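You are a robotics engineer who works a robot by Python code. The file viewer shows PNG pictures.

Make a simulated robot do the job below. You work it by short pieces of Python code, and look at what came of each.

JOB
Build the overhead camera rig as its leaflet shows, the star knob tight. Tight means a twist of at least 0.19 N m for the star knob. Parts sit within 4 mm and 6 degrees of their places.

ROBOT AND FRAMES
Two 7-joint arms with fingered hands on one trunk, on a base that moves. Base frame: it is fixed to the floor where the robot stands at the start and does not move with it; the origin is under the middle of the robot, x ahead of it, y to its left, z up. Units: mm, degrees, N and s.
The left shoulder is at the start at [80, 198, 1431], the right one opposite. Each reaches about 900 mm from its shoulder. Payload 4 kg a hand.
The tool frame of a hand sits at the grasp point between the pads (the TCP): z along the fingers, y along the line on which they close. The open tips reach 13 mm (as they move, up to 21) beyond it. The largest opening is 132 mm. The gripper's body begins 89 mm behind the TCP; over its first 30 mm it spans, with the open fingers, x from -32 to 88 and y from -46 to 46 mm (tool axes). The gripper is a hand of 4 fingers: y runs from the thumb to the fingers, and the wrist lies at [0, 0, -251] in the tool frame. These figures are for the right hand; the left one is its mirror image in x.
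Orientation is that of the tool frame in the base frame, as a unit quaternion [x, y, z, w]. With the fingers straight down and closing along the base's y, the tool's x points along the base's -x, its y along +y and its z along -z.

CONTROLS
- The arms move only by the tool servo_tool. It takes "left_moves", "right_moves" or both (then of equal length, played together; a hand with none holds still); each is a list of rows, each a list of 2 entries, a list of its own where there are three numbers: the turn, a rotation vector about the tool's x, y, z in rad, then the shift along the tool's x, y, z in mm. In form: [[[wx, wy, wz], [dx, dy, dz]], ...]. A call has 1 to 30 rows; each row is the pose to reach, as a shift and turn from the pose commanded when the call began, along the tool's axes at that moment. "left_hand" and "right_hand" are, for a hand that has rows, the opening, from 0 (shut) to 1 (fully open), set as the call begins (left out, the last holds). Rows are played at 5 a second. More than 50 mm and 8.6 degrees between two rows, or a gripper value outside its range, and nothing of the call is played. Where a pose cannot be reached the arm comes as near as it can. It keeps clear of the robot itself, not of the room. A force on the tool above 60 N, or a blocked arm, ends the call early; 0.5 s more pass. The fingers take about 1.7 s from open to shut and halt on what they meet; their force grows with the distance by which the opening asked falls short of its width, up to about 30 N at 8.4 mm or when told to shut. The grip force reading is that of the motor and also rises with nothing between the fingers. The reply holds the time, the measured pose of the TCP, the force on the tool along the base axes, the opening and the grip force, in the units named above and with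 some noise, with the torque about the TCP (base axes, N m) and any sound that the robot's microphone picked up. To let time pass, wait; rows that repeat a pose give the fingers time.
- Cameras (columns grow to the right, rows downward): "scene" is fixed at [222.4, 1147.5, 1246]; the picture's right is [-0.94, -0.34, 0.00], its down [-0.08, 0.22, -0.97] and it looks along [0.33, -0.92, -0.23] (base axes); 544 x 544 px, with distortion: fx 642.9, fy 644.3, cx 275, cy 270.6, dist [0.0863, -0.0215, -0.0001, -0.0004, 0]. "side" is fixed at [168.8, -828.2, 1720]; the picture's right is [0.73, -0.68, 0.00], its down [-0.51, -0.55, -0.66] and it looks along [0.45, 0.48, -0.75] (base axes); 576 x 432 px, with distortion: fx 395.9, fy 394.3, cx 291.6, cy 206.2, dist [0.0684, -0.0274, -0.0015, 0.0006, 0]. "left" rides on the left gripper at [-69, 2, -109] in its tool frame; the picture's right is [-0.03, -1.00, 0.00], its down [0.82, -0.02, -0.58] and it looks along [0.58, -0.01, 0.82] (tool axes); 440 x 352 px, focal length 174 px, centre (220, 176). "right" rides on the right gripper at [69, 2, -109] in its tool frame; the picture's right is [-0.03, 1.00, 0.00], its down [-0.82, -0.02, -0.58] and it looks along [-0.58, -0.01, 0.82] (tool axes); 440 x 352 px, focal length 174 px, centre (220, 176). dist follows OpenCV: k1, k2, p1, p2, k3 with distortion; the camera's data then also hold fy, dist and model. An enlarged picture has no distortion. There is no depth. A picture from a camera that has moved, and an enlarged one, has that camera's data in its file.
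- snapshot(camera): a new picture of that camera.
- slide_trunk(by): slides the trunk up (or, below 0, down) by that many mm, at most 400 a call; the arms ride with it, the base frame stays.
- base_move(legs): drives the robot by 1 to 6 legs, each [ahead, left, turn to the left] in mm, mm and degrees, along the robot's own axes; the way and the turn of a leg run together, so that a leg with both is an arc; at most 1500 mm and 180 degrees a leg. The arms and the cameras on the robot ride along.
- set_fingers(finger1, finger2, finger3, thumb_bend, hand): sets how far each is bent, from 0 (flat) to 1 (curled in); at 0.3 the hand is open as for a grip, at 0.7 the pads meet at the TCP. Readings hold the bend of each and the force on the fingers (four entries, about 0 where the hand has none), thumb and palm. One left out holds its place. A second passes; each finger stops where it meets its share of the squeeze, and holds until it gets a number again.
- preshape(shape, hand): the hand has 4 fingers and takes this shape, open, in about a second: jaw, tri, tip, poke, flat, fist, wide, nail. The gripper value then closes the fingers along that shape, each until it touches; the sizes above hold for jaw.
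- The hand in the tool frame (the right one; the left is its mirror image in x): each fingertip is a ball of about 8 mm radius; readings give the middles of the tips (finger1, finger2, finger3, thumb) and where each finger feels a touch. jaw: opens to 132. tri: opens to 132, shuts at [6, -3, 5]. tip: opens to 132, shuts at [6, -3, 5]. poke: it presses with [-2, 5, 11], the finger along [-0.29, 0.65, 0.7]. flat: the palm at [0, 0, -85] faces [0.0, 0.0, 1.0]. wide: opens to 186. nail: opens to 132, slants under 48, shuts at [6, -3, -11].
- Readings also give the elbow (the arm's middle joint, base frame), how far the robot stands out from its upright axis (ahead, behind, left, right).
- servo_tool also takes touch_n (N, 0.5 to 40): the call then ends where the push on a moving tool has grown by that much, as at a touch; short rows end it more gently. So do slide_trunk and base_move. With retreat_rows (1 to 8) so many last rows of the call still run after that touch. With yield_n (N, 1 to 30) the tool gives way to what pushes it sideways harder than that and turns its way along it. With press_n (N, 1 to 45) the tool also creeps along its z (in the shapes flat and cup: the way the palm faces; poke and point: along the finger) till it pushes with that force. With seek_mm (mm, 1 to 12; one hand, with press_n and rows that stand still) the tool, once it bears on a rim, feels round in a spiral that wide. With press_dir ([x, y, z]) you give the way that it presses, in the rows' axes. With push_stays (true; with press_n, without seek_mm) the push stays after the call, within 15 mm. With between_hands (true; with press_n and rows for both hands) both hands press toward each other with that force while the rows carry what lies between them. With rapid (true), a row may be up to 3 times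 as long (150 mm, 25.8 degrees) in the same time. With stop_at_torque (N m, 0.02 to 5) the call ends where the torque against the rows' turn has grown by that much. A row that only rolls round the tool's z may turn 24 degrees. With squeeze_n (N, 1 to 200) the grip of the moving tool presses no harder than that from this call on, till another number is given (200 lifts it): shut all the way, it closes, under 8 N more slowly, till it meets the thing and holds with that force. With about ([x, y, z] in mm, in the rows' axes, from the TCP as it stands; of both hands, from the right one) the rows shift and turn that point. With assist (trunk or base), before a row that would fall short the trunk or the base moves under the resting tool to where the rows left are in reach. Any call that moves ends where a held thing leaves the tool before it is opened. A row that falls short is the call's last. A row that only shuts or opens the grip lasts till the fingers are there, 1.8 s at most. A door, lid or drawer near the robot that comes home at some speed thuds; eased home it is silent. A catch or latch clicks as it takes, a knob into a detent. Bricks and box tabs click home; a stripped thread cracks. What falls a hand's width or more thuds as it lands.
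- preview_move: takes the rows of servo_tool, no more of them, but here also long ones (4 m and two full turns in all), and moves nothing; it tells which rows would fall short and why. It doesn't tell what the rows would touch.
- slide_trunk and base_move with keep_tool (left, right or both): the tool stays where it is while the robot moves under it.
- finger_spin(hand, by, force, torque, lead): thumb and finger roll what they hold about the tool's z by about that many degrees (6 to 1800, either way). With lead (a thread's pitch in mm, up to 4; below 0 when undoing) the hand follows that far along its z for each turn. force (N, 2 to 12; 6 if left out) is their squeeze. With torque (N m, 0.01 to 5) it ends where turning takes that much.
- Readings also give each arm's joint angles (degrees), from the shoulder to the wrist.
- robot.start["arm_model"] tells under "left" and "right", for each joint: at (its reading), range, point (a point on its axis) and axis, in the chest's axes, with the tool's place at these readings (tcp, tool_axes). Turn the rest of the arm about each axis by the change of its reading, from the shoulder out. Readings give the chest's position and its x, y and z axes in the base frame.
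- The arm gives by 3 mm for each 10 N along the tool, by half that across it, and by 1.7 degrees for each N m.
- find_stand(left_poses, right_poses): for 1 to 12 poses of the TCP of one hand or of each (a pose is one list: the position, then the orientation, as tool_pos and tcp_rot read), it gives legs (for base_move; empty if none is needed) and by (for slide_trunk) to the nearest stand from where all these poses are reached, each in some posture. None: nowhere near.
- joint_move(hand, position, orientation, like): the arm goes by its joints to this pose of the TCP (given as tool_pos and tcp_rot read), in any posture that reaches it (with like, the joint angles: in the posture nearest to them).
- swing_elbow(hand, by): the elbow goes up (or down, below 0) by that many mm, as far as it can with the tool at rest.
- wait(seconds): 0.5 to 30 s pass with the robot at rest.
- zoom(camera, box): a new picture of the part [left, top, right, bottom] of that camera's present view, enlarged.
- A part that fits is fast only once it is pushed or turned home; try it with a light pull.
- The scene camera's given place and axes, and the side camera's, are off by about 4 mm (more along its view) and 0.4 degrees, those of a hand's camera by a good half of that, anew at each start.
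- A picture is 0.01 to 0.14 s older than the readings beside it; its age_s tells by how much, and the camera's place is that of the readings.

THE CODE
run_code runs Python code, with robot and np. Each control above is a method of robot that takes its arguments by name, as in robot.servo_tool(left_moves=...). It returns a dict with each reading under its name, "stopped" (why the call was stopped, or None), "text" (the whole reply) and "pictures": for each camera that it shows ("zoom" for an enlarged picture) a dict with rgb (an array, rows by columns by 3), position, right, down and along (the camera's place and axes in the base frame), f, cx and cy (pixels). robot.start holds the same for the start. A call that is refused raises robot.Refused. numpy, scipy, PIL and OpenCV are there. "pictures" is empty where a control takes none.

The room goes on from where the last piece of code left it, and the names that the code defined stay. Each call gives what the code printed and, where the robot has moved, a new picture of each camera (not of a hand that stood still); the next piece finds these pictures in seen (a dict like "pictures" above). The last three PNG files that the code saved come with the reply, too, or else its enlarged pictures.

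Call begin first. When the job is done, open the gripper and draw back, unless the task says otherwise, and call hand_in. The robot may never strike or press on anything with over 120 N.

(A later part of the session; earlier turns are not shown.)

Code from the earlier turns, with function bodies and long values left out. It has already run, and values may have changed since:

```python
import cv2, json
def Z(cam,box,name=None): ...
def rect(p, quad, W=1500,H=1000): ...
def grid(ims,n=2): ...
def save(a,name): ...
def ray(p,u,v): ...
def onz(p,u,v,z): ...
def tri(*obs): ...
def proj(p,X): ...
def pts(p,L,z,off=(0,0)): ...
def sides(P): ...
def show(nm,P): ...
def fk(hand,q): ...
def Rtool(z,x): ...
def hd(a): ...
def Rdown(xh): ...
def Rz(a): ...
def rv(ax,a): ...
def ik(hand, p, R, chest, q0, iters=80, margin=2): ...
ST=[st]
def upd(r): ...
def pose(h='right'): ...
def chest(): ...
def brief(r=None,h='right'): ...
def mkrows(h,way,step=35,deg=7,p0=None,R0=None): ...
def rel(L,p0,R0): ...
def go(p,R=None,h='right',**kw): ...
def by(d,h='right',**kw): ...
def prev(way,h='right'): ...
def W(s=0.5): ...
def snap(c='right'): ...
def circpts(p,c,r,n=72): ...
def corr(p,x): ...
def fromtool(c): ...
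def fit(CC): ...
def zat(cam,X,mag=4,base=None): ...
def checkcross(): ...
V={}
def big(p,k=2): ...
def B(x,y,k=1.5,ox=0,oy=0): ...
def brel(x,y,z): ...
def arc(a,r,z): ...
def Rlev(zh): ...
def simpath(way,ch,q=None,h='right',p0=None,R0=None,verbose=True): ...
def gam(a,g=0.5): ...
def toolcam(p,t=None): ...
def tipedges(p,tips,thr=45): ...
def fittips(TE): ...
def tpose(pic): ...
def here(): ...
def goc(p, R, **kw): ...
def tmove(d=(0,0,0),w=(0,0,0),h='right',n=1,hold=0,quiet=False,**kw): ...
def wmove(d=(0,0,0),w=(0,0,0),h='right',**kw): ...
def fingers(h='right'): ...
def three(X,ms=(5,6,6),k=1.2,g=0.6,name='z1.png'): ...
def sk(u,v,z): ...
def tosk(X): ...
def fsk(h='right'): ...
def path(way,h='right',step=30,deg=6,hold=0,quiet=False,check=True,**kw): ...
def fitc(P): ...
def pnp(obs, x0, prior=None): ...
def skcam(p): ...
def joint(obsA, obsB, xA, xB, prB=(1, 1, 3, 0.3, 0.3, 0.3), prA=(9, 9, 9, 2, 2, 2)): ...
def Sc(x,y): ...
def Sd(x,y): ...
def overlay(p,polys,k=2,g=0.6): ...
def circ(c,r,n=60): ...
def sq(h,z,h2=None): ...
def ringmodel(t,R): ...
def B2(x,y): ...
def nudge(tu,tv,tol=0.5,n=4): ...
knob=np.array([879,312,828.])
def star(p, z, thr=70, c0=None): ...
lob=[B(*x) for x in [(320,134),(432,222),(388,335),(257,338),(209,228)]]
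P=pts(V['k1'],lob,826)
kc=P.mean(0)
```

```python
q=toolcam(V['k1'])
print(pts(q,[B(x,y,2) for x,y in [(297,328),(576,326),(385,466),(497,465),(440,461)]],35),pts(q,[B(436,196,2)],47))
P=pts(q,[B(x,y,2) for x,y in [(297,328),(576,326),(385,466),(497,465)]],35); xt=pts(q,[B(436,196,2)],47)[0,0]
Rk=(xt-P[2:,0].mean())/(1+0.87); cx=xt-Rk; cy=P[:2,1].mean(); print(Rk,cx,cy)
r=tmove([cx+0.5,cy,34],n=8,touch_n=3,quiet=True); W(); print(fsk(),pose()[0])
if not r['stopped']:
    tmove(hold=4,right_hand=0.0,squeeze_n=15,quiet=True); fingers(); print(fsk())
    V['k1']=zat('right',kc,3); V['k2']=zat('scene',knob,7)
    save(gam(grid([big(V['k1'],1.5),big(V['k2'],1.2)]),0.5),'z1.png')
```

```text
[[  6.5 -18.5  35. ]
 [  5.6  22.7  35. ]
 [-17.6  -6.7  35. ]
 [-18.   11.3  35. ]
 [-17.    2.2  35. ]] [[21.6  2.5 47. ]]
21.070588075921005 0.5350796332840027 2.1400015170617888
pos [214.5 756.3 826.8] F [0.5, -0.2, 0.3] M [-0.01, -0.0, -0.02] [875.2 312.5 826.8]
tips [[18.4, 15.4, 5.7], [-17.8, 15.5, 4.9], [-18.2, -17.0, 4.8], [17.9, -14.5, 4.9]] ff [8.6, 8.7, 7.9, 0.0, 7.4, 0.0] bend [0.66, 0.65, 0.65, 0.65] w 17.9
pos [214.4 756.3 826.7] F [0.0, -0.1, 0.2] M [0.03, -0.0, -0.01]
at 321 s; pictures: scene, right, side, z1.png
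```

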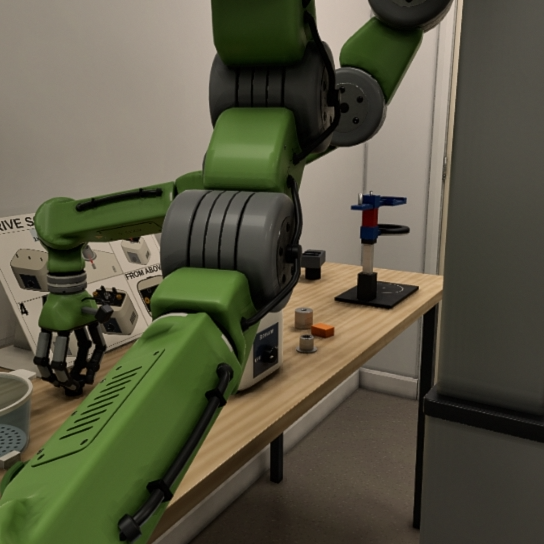

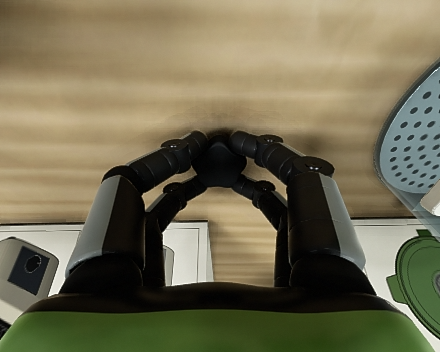

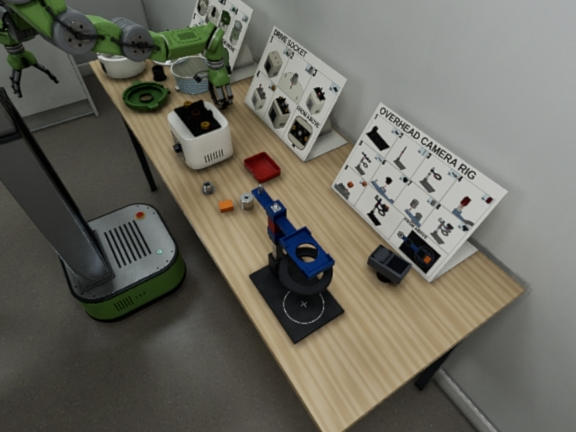

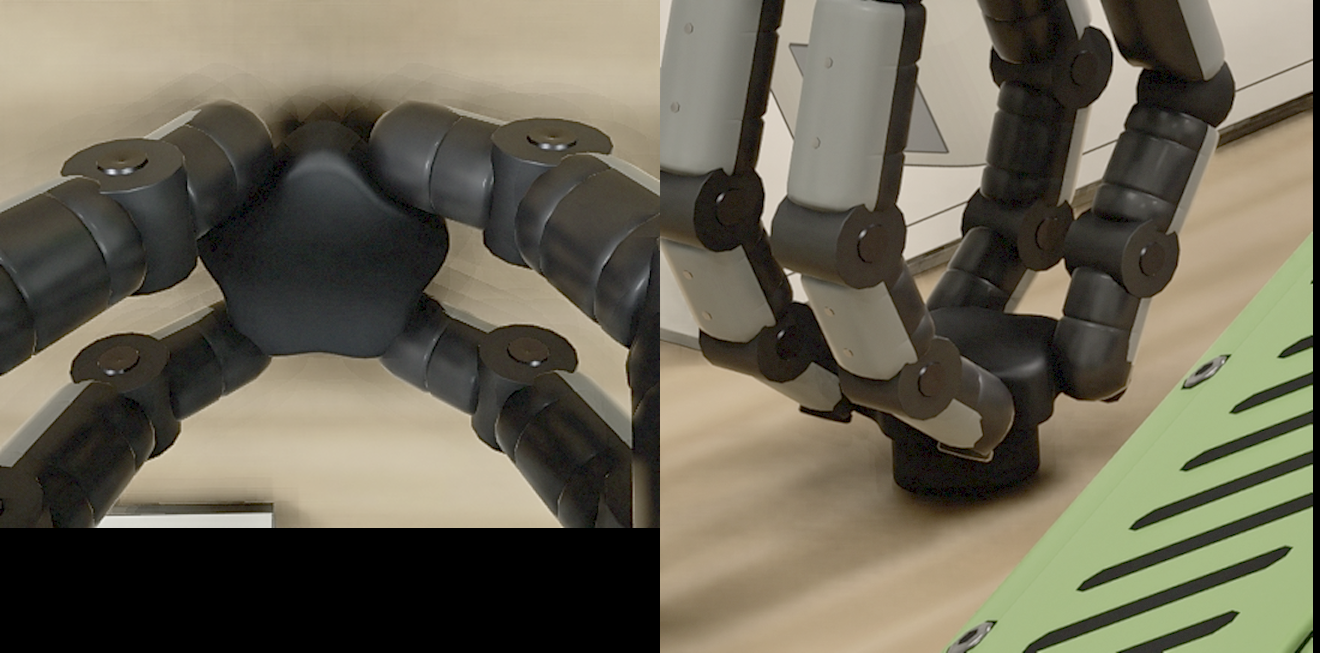

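```python
wmove([0,0,30],n=5,quiet=True); W(); print(fsk()); fingers()
path([([860,305,960],Rdown(170)),([850,290,1060],Rdown(170)),([840,150,1080],Rdown(170))],step=20)
r=upd(robot.base_move(legs=[[-113,-360,0]])); brief(); print(chest()); fingers()
path([(sk(70,130,1125),Rdown(170)),(sk(0,0,1122),Rdown(170))],step=20); W(); print(fsk()); print(ST[0]['right_joint angles'])
T=three(sk(0,0,1090),(3,8,7),g=0.5)
```

```text
pos [215.2 756.5 857.2] F [0.0, 0.3, -0.5] M [0.03, 0.01, 0.02]
tips [[18.4, 15.4, 5.7], [-17.8, 15.5, 4.9], [-18.2, -17.0, 4.8], [17.9, -14.5, 4.9]] ff [9.0, 9.0, 8.1, 0.0, 7.7, 0.1] bend [0.66, 0.65, 0.65, 0.65] w 17.9
t 327.3 right p [ 839.1  150.1 1078.5] x [-0.984, 0.177, 0.002] z [-0.002, 0.0, -1.0] F [-0.6, -0.6, 0.2] M [0.0, -0.04, 0.01] w 17.9 g 15.0 stop: None
   >> right joints allow a turn about the tool's z of: [210.0, -150.0]
t 330.3 right p [ 665.1 -185.5 1080.6] x [-0.984, 0.177, 0.0] z [0.0, 0.0, -1.0] F [-0.1, -0.1, 0.4] M [0.01, 0.01, 0.02] w 17.3 g 14.9 stop: None
(143.0, 119.0, 1407.9, np.float64(-9.979436793015866))
tips [[17.4, 13.9, 5.9], [-17.8, 15.5, 4.9], [-17.9, -17.0, 5.1], [19.6, -14.4, 3.9]] ff [16.4, 18.4, 14.7, 0.0, 14.6, 0.1] bend [0.67, 0.66, 0.65, 0.65] w 17.3
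t 334.4 right p [ 534.1 -394.6 1120.6] x [-0.984, 0.177, 0.0] z [0.0, 0.0, -1.0] F [0.3, -0.2, 0.1] M [-0.02, 0.05, -0.02] w 17.6 g 14.8 stop: None
   >> right joints allow a turn about the tool's z of: [230.0, -120.0]
pos [   0.2    1.1 1120.7] F [0.5, -0.3, -0.5] M [-0.01, 0.01, 0.0]
[31.4, 1.0, 86.6, 28.6, 68.0, -157.3, -53.1]
at 335 s; pictures: scene, right, left, side, z1.png
```

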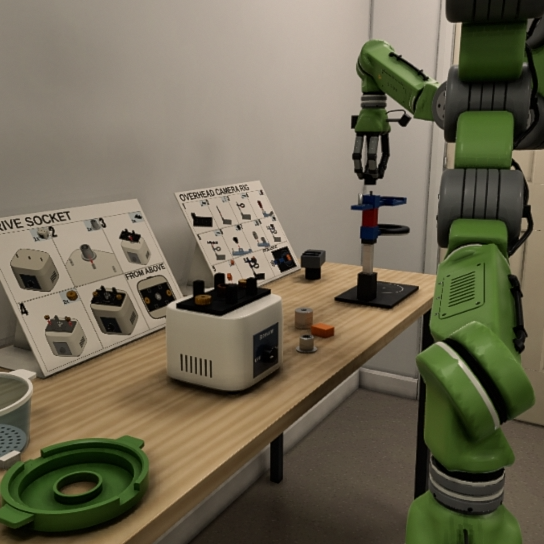

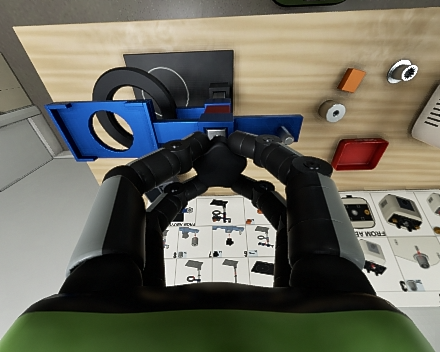

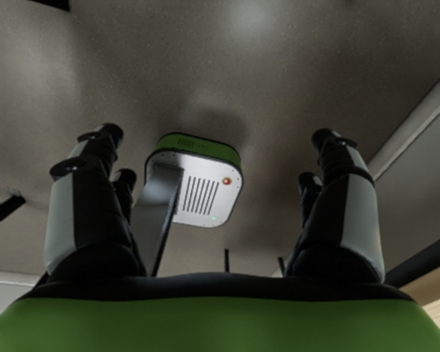

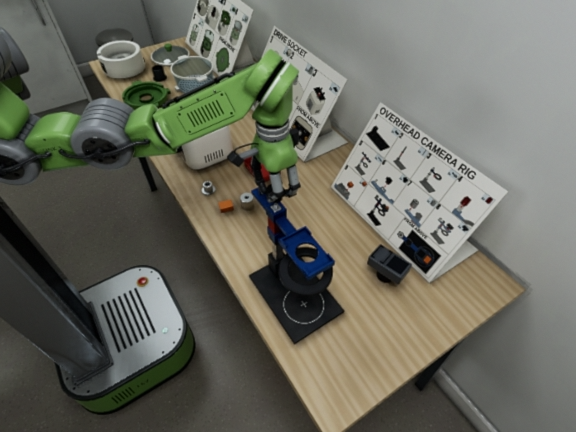

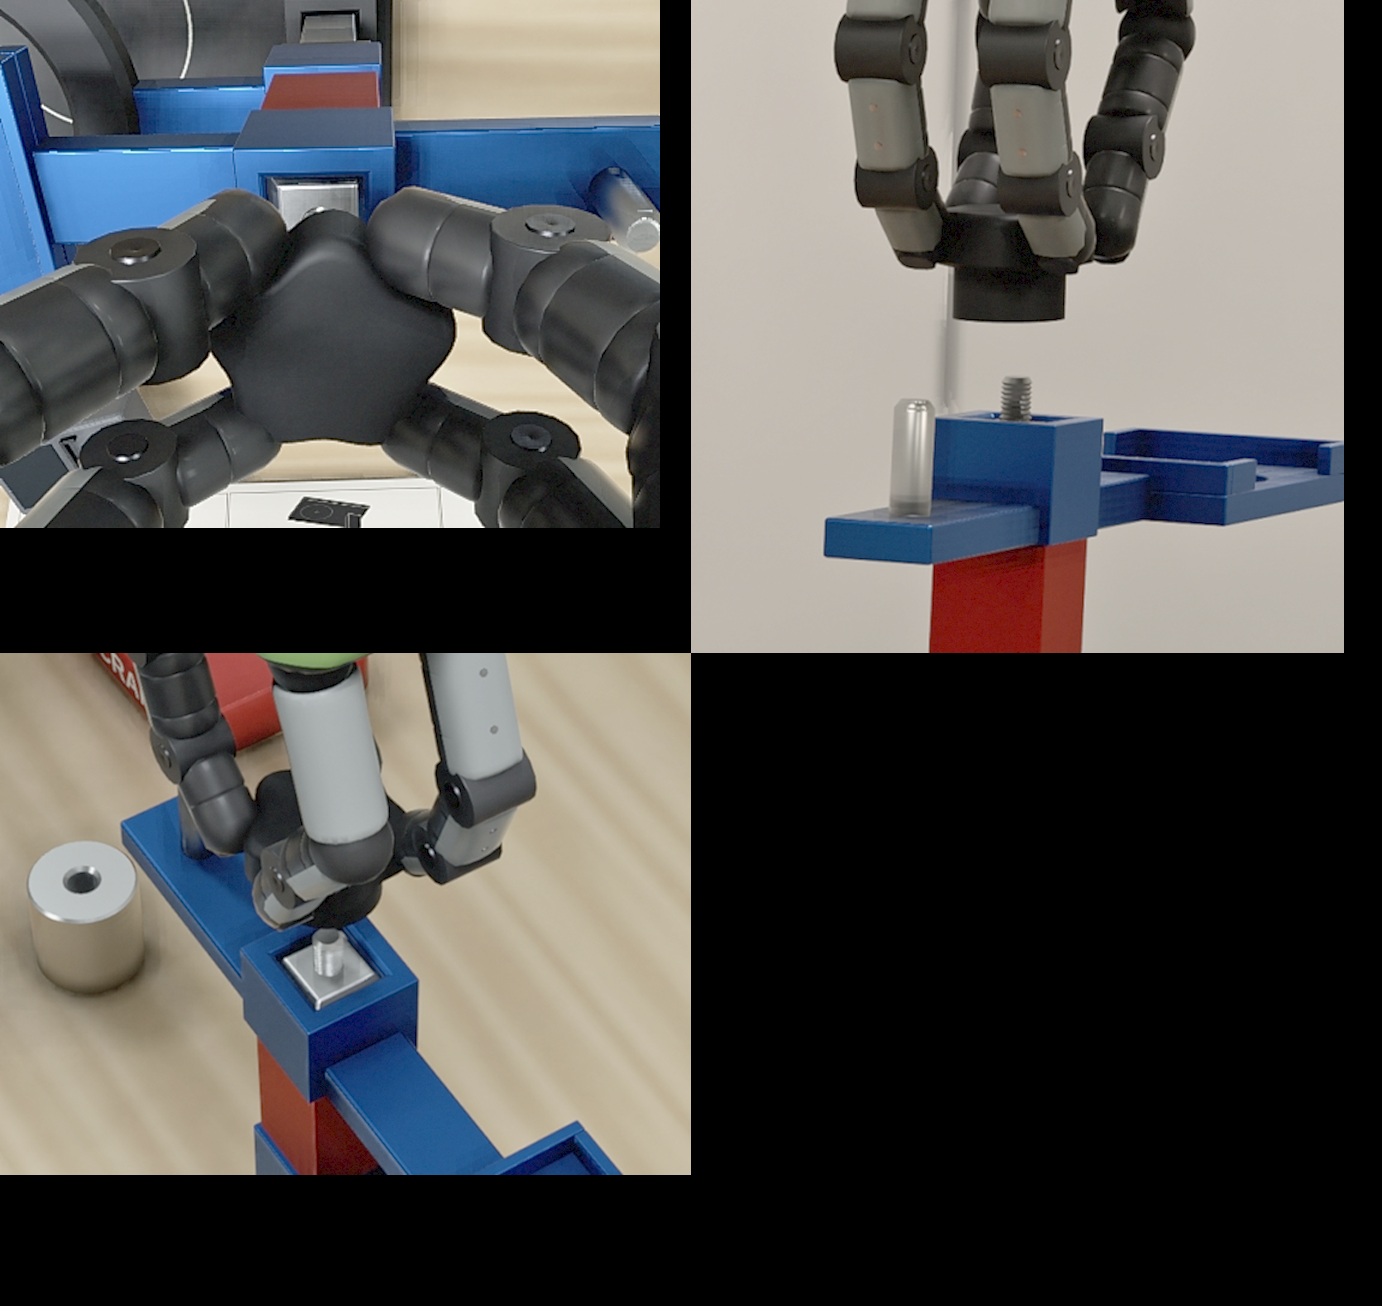

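```python
q=toolcam(T[0]); print('knob in tool',pts(q,[B(212,335),B(456,330),B(290,442),B(372,444)],1),pts(q,[B(325,209)],13))
tmove([0,0,8],[0,0,-105],n=15); W(); print(fsk()); print(ST[0]['right_joint angles'])
T=three(sk(0,0,1088),(3,10,8),g=0.5)
```

```text
knob in tool [[  3.8 -19.    1. ]
 [  3.7  20.8   1. ]
 [-18.8  -7.6   1. ]
 [-19.7   7.2   1. ]] [[20.1 -0.1 13. ]]
t 338.4 right p [ 535.  -393.8 1113.3] x [0.089, -0.996, -0.004] z [-0.004, 0.004, -1.0] F [-0.3, -0.4, -0.7] M [-0.03, -0.02, -0.03] w 17.6 g 15.0 stop: None
   >> right joints allow a turn about the tool's z of: [340.0, -20.0]
pos [   0.5    2.1 1113.1] F [0.1, 0.6, 0.1] M [-0.01, -0.02, 0.0]
[31.4, 1.6, 78.9, 37.4, 74.0, -163.5, -152.3]
at 339 s; pictures: scene, right, side, z1.png
```

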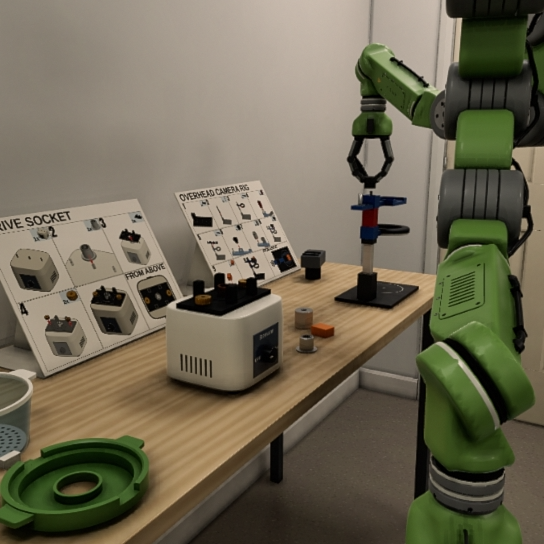

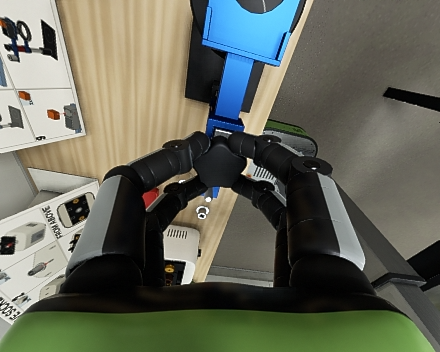

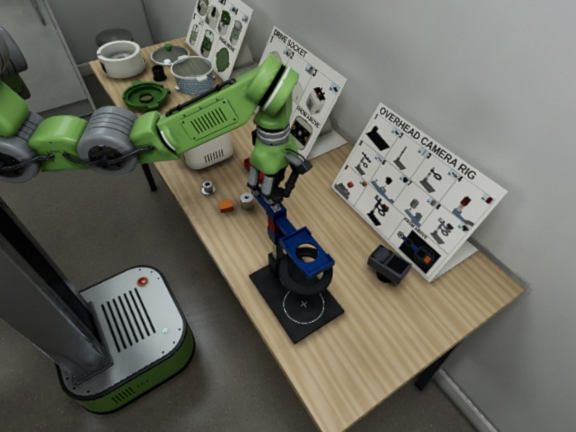

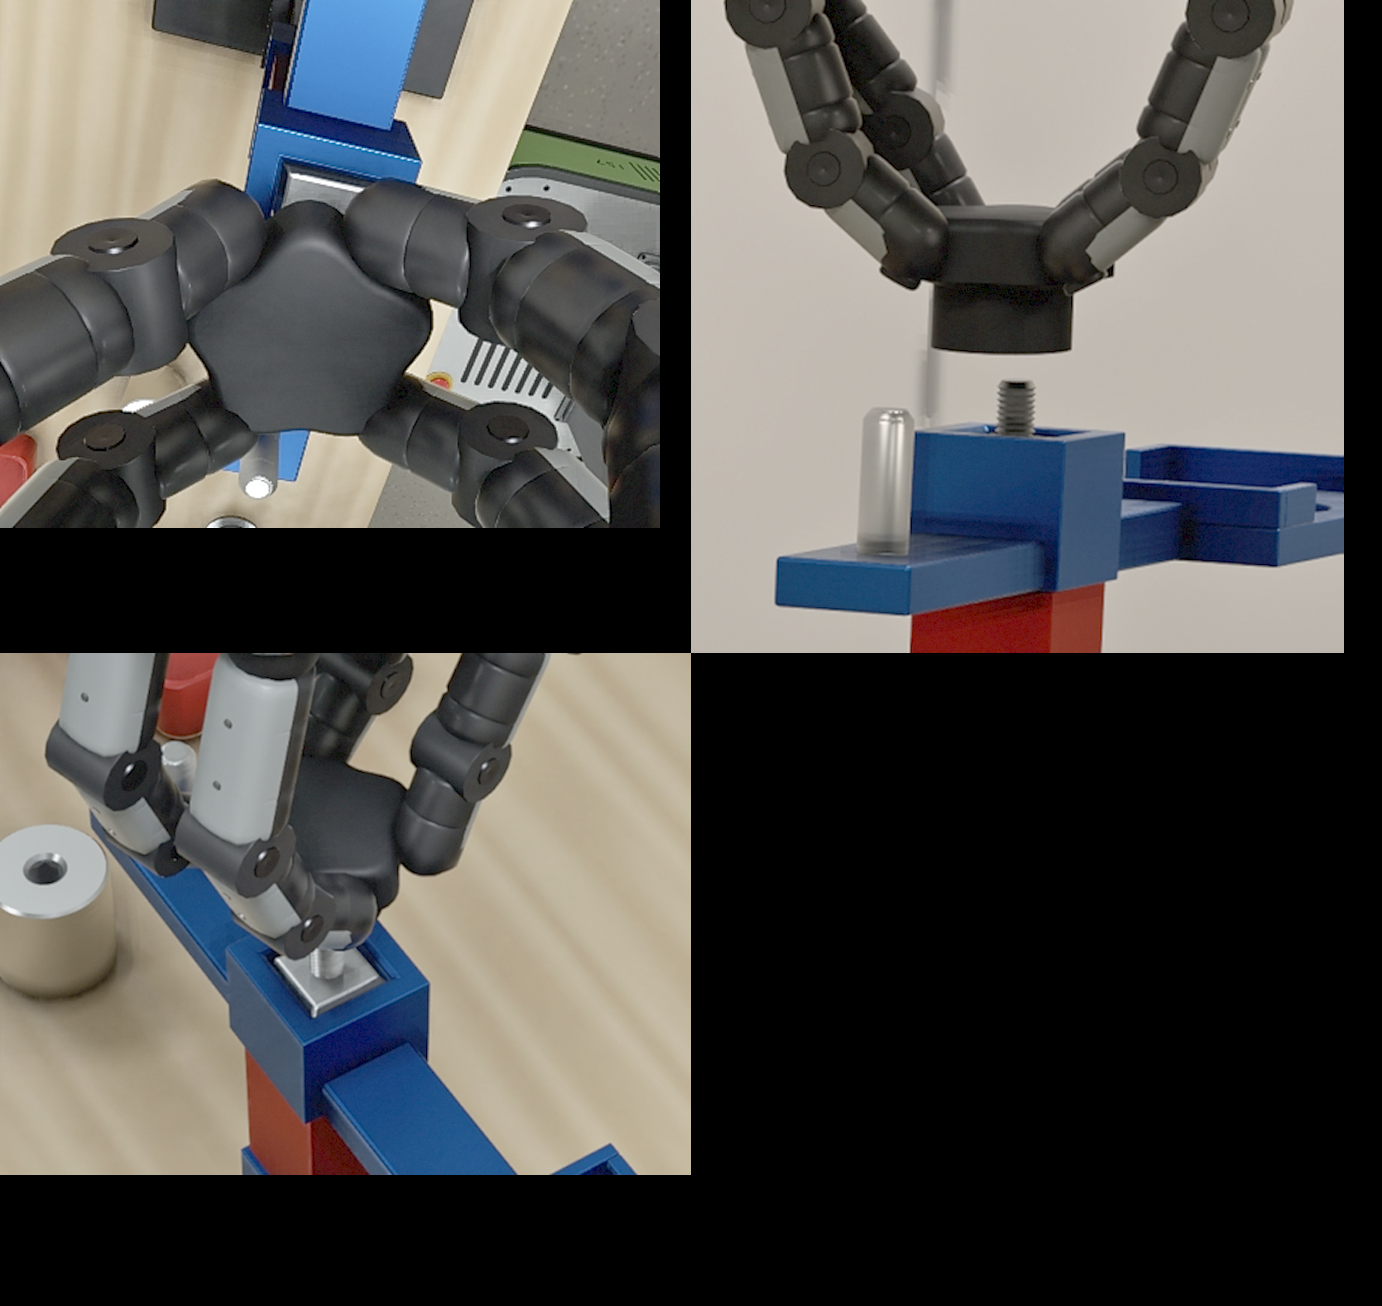

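```python
q=toolcam(T[0]); Pk=pts(q,[B(189,326),B(433,321),B(268,433),B(350,436)],1); print('knob in tool',Pk,pts(q,[B(303,200)],13))
for z in (45,46.5,48):
    P=pts(q,[B(259,123),B(421,162)],z); d=P[1]-P[0]; n=np.array([-d[1],d[0],0])/np.linalg.norm(d)
    print(z,np.linalg.norm(d),'stud in tool',P.mean(0)+16.8*n)
print('sleeve top z',[tosk(tri((T[1],*Sc(a,b)),(T[2],*Sd(c,d)))[0]) for a,b,c,d in [(1061,436,227,948),(1125,432,303,1043)]])
print(ST[0]['trunk travel left (down, up)'])
tmove([0,0,-12],n=2,quiet=True)
r=upd(robot.base_move(legs=[[-40,0,0]],keep_tool='right')); brief(); print(chest(),ST[0]['right_joint angles'],ST[0]['trunk travel left (down, up)'])
```

```text
knob in tool [[  3.8 -19.    1. ]
 [  3.6  20.8   1. ]
 [-18.9  -7.4   1. ]
 [-20.    7.3   1. ]] [[20.   0.1 13. ]]
45 33.16210002986155 stud in tool [ 2.7  3.  45. ]
46.5 33.48489788868564 stud in tool [ 2.2  3.  46.5]
48 33.807695747509726 stud in tool [ 1.7  3.1 48. ]
sleeve top z [array([ -17.3,   15.2, 1071.1]), array([ -17.7,  -17.6, 1069.1])]
[-825.0, 15.0]
t 341.9 right p [ 533.1 -393.2 1126.3] x [0.086, -0.996, 0.001] z [-0.001, -0.001, -1.0] F [-0.8, -0.9, -1.3] M [0.0, 0.05, 0.02] w 17.3 g 14.5 stop: None
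(104.1, 127.3, 1416.1, np.float64(-9.973793977567334)) [28.9, 13.0, 70.9, 33.5, 71.4, -161.0, -152.3] [-825.0, 15.0]
at 342 s; pictures: scene, right, left, side
```

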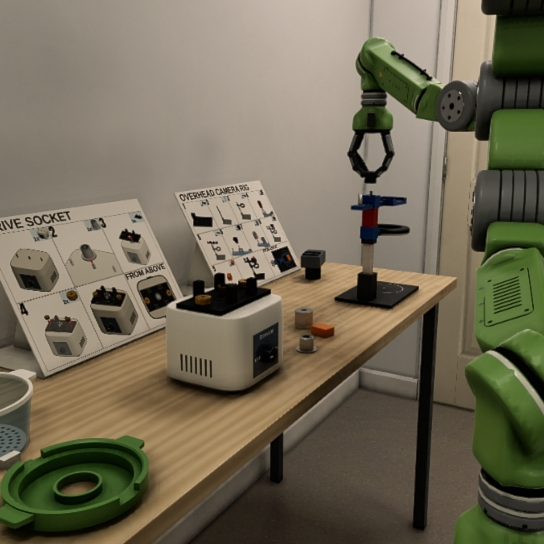

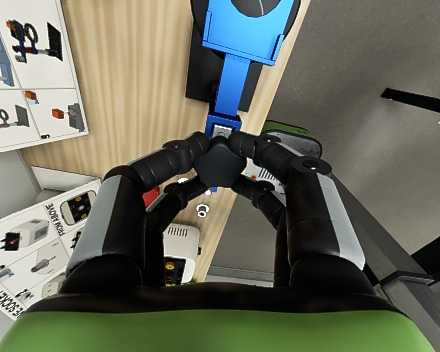

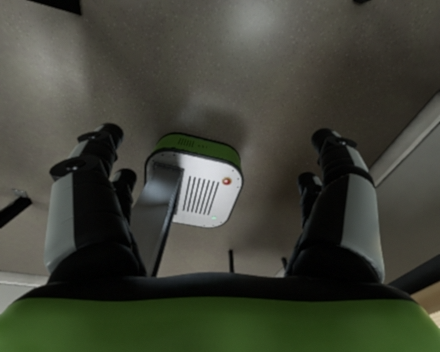

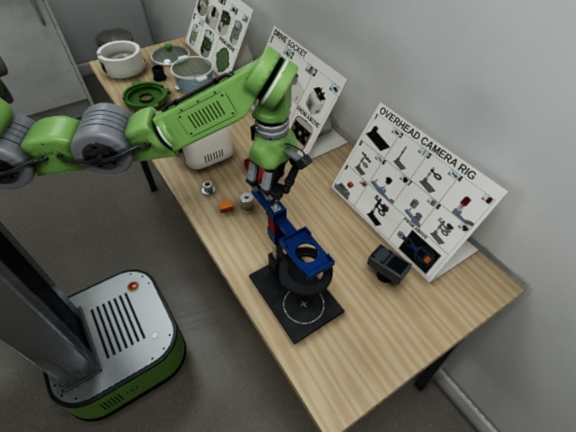

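```python
tmove([0,0,0],[0,-1.1,0],quiet=True)
go(sk(-1.3,-1.5,1112),pose()[1],step=5,quiet=True); W()
nudge(-1.3,-1.5); W(); brief(); print(fsk(),ST[0]['right_joint angles'])
T=three(sk(0,0,1085),(3,12,8),g=0.5)
```

```text
t 344.8 right p [ 532.5 -396.9 1113.8] x [0.086, -0.996, -0.017] z [-0.001, 0.017, -1.0] F [0.12, 0.07, -0.28] M [0.01, 0.0, 0.0] w 17.1 g 14.7 stop: None
pos [  -1.2   -1.4 1113.8] F [0.1, 0.1, -0.3] M [0.01, 0.0, 0.0] [29.9, 13.2, 68.0, 35.0, 71.1, -159.6, -154.2]
at 345 s; pictures: scene, right, side, z1.png
```

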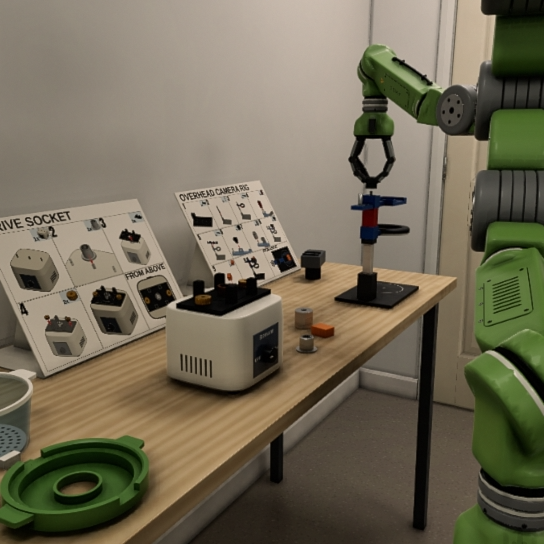

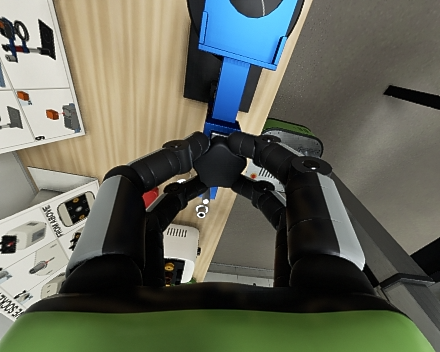

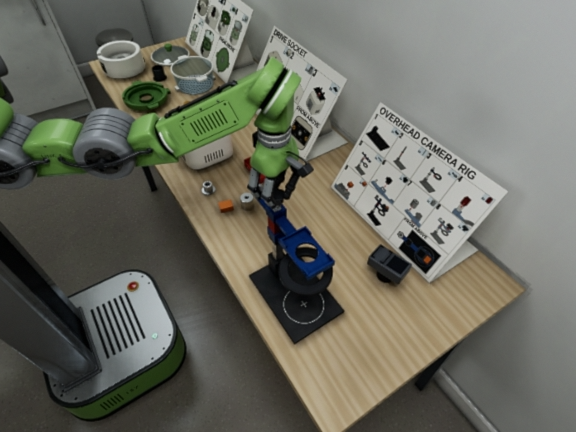

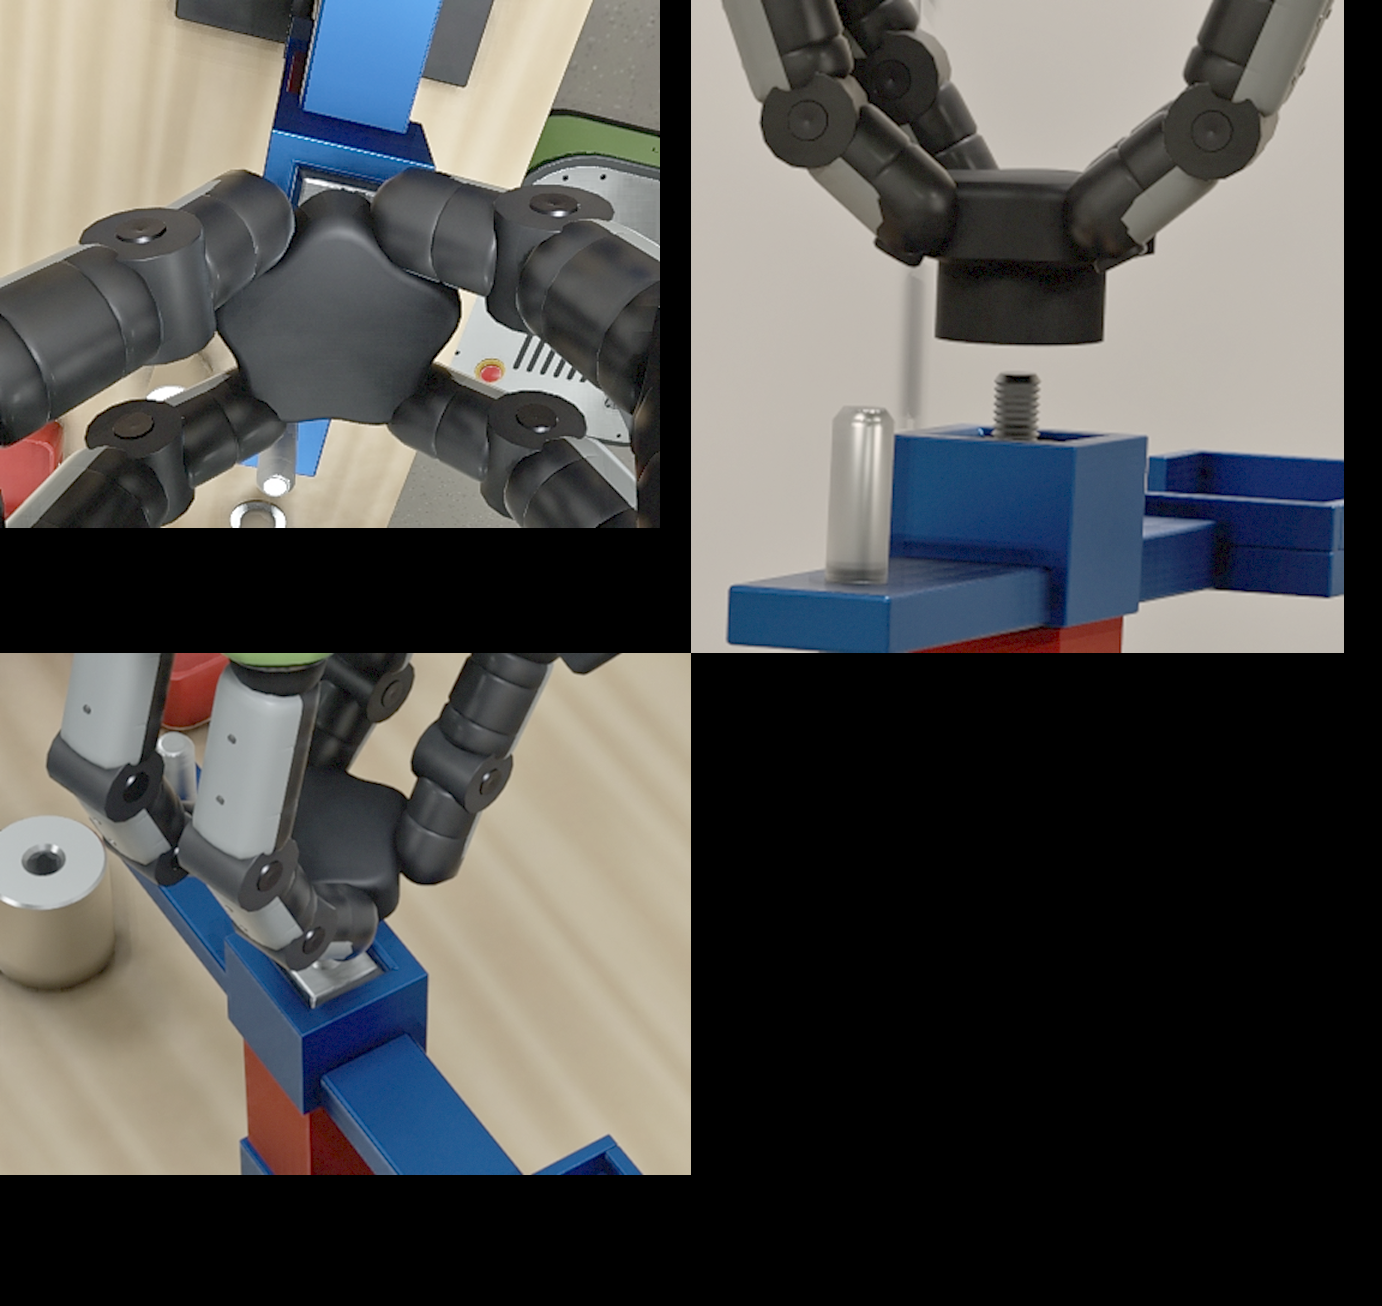

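```python
q=toolcam(T[0]); P=pts(q,[B(273,130),B(435,167)],46.5); d=P[1]-P[0]; n=np.array([-d[1],d[0],0])/np.linalg.norm(d); print(np.linalg.norm(d),P.mean(0)+16.8*n)
r=wmove([0,0,-5],n=4,touch_n=3,quiet=True); W(); print(fsk())
r=wmove([0,0,-7],n=10,touch_n=3,quiet=True); W(); print(fsk()); fingers()
T=three(sk(0,0,1085),(3,12,8),g=0.5)
```

```text
33.75934211484192 [-1.2  0.2 46.5]
pos [  -2.1   -1.4 1107.4] F [0.1, -0.0, -0.4] M [-0.02, 0.02, -0.04]
pos [  -0.4   -2.9 1101.5] F [-0.1, -0.5, 1.6] M [-0.05, 0.0, 0.06]
tips [[18.6, 14.0, 4.0], [-17.5, 15.6, 4.0], [-17.9, -17.0, 5.1], [19.6, -14.4, 3.9]] ff [17.9, 21.0, 17.1, 0.0, 18.4, 0.0] bend [0.67, 0.66, 0.65, 0.65] w 17.1
at 350 s; pictures: scene, right, side, z1.png
```

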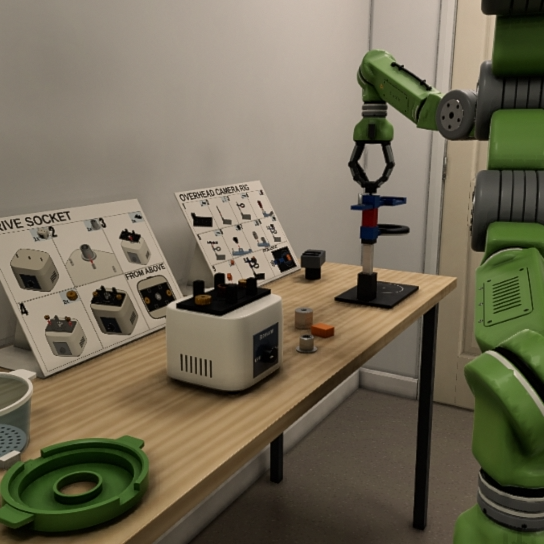

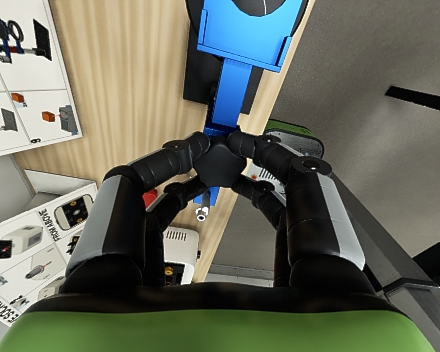

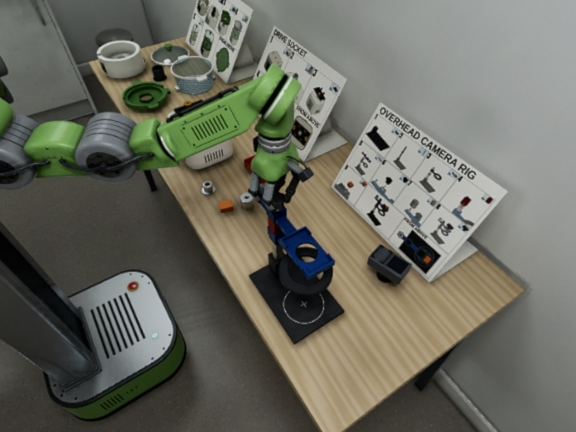

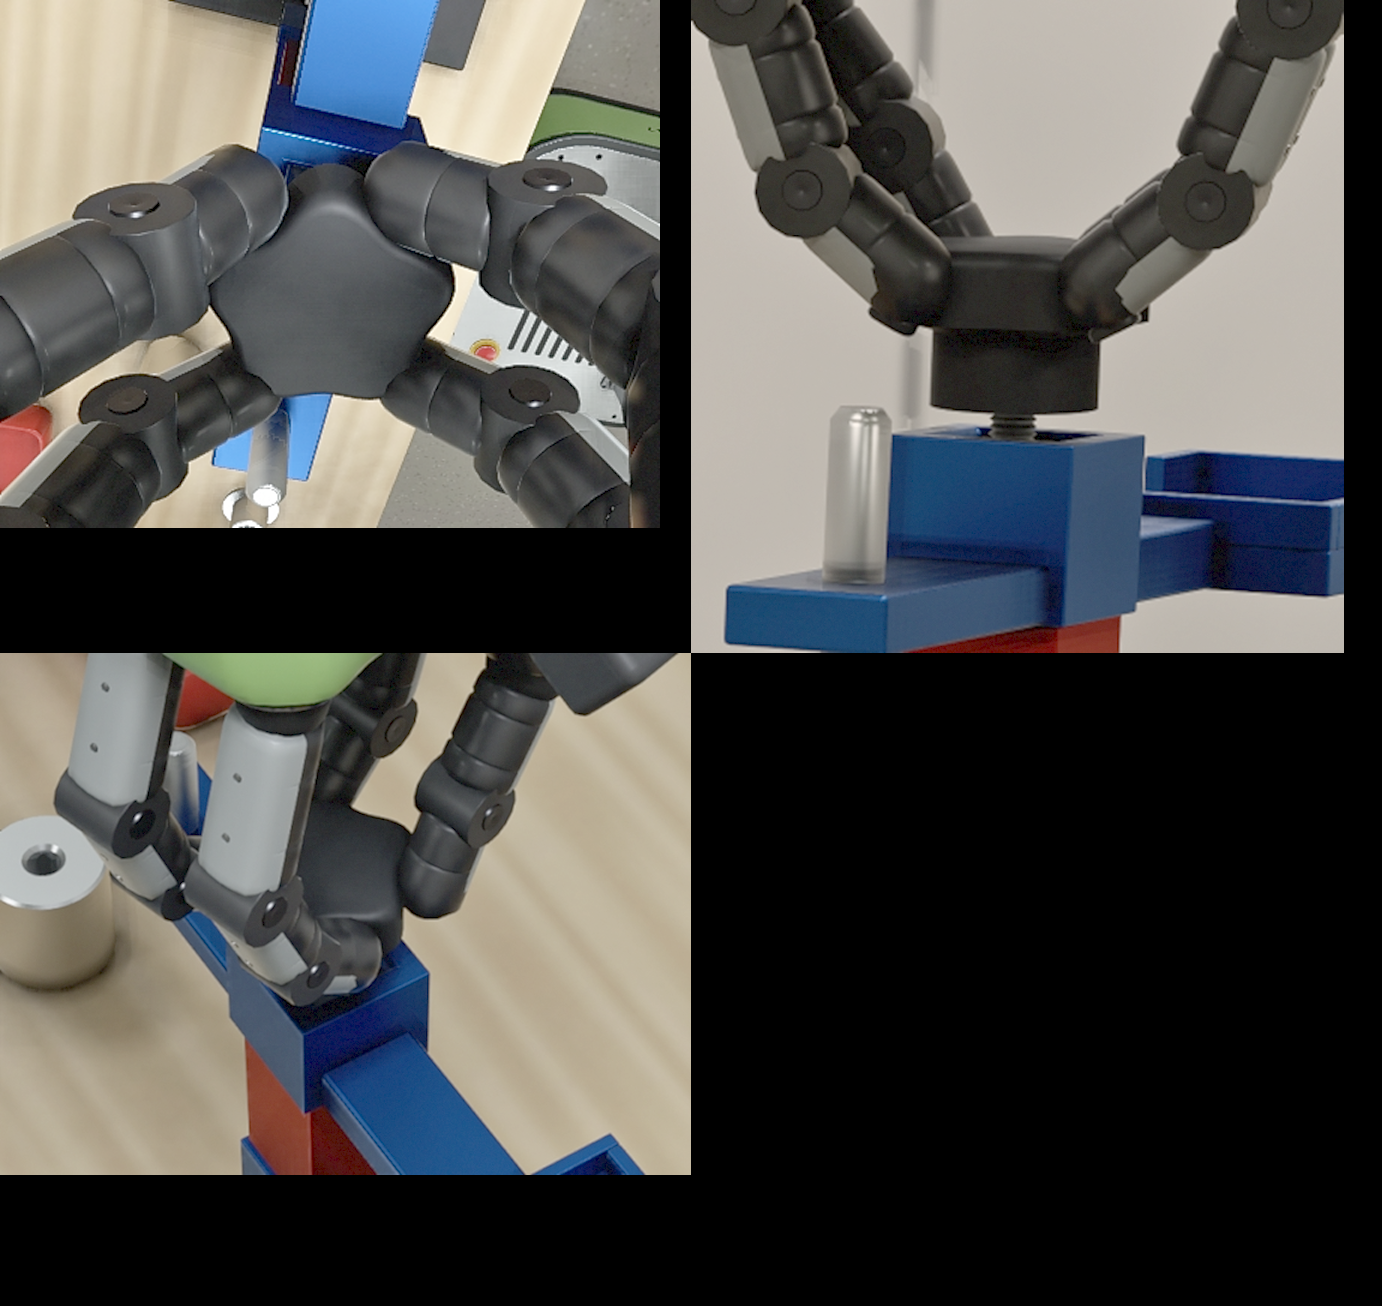

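```python
KC=[-1.2,0.3,14]
def turn(a,step=7,hold=2,about=None,**kw):
    R=pose()[1]; ax=R.T@np.array([0,0,-1.]); n=int(np.ceil(abs(a)/step))
    rows=[[(ax*np.radians(a)*k/n).tolist(),[0,0,0]] for k in range(1,n+1)]; rows+=[rows[-1]]*hold
    r=upd(robot.servo_tool(right_moves=rows,about=KC if about is None else about,**kw))
    ex=[l for l in r['text'].split('\n') if not (l.split(':')[0].startswith('left_') or l.split(':')[0].startswith('right_') or l.split(':')[0] in('time','trunk travel left (down, up)','robot x, y, heading','stands out','chest position','chest axes'))]
    R=pose()[1]; print('head %.1f'%np.degrees(np.arctan2(R[1,0],R[0,0])),'J7',r['right_joint angles'][6],fsk(),ex); return r
def gap(name='z1.png'):
    a=zat('scene',sk(0,0,1080),12); return a
G=[]
for i in range(4):
    r=turn(78,press_n=4,stop_at_torque=0.15); G.append(gap())
    if r['stopped']: break
fingers()
save(gam(grid([g['rgb'] for g in G]),0.5),'z1.png')
```

```text
head -163.0 J7 -91.1 pos [  -3.5   -0.3 1100.8] F [-0.0, 1.1, 3.2] M [0.01, 0.01, 0.04] ["right joints allow a turn about the tool's z of: [270.0, -100.0]"]
head 119.1 J7 -21.3 pos [  -2.5    0.1 1100.2] F [0.0, 0.2, 3.5] M [0.1, 0.02, 0.02] ["right joints allow a turn about the tool's z of: [190.0, -170.0]"]
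head 40.7 J7 56.2 pos [  -1.9    0.7 1100.4] F [0.4, 0.2, 3.6] M [0.04, -0.03, 0.03] ["right joints allow a turn about the tool's z of: [110.0, -250.0]"]
head -36.8 J7 134.4 pos [   0.2   -1.4 1099.4] F [-0.0, 0.4, 3.7] M [0.03, -0.02, 0.03] ["right joints allow a turn about the tool's z of: [30.0, -330.0]"]
tips [[18.2, 14.0, 4.4], [-18.2, 16.8, 3.5], [-18.2, -15.8, 4.5], [19.6, -14.4, 3.9]] ff [18.5, 21.7, 18.1, 0.0, 18.6, 0.1] bend [0.67, 0.66, 0.65, 0.65] w 17.6
at 363 s; pictures: scene, right, side, z1.png
```

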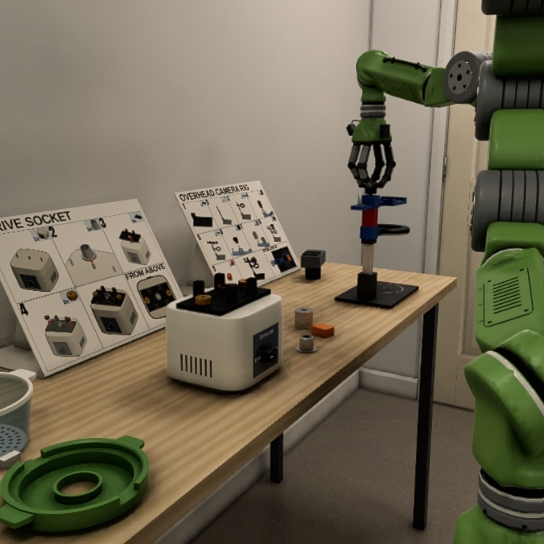

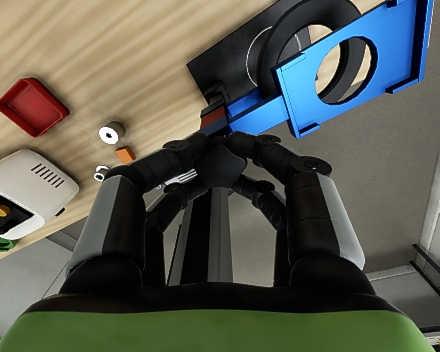

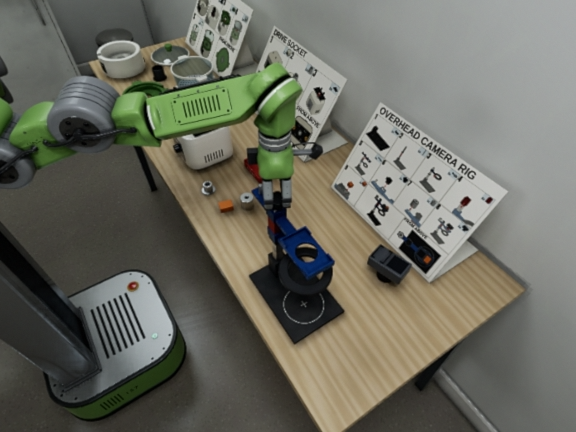

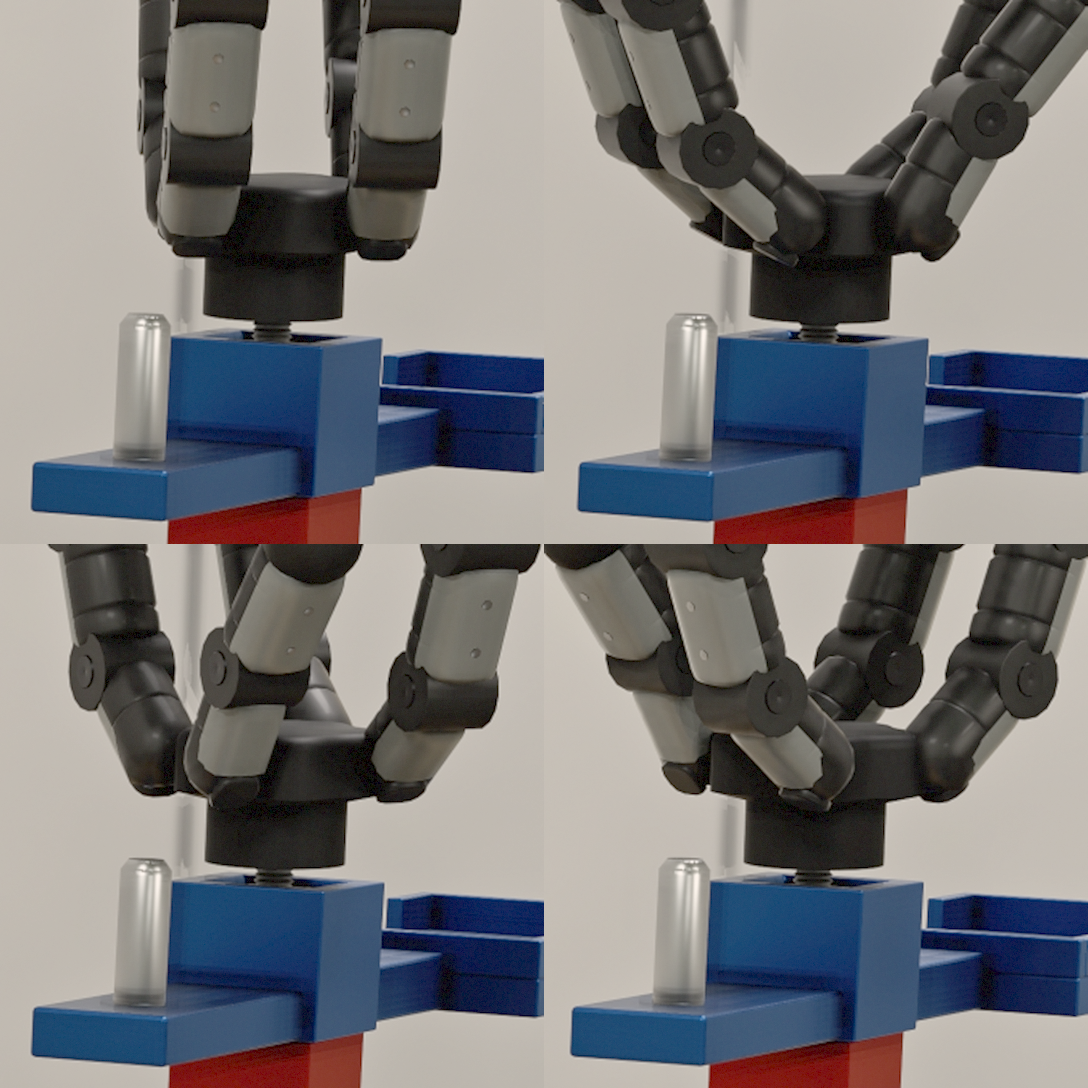

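```python
def heading(): R=pose()[1]; return np.degrees(np.arctan2(R[1,0],R[0,0]))
def regrip(back=288,sq=15):
    z=pose()[0][2]; h0=heading()
    wmove([0,0,1.2],hold=1,quiet=True)
    tmove(hold=2,right_hand=0.36,quiet=True); print('open',fsk())
    tmove([0,0,0],[0,0,-back],n=int(np.ceil(back/20)),quiet=True)
    Rn=Rdown(h0+back); pt=sk(-1.4,-0.3,z)+Rn@np.array([1.2,-0.3,0])
    go(pt,Rn,quiet=True,check=False,hold=2); t=tosk(pt); nudge(t[0],t[1],0.7,2)
    dz=z-pose()[0][2]
    if abs(dz)>1.2: wmove([0,0,dz*0.8],hold=1,quiet=True)
    tmove(hold=4,right_hand=0.0,squeeze_n=sq,quiet=True); print('grip',round(heading(),1),fsk()); fingers()
regrip()
T=three(sk(0,0,1085),(3,12,8),g=0.5)
```

```text
open pos [   0.8   -0.9 1097.8] F [0.1, -0.1, 1.8] M [0.01, -0.01, 0.0]
grip -109.3 pos [  -1.3   -1.5 1099. ] F [0.2, 0.2, 0.2] M [0.02, 0.02, 0.01]
tips [[18.1, 15.3, 5.7], [-18.3, 16.6, 5.5], [-18.3, -17.3, 5.4], [18.8, -15.5, 5.7]] ff [13.2, 12.9, 14.0, 0.0, 11.4, 0.0] bend [0.66, 0.65, 0.65, 0.65] w 17.3
at 372 s; pictures: scene, right, side, z1.png
```

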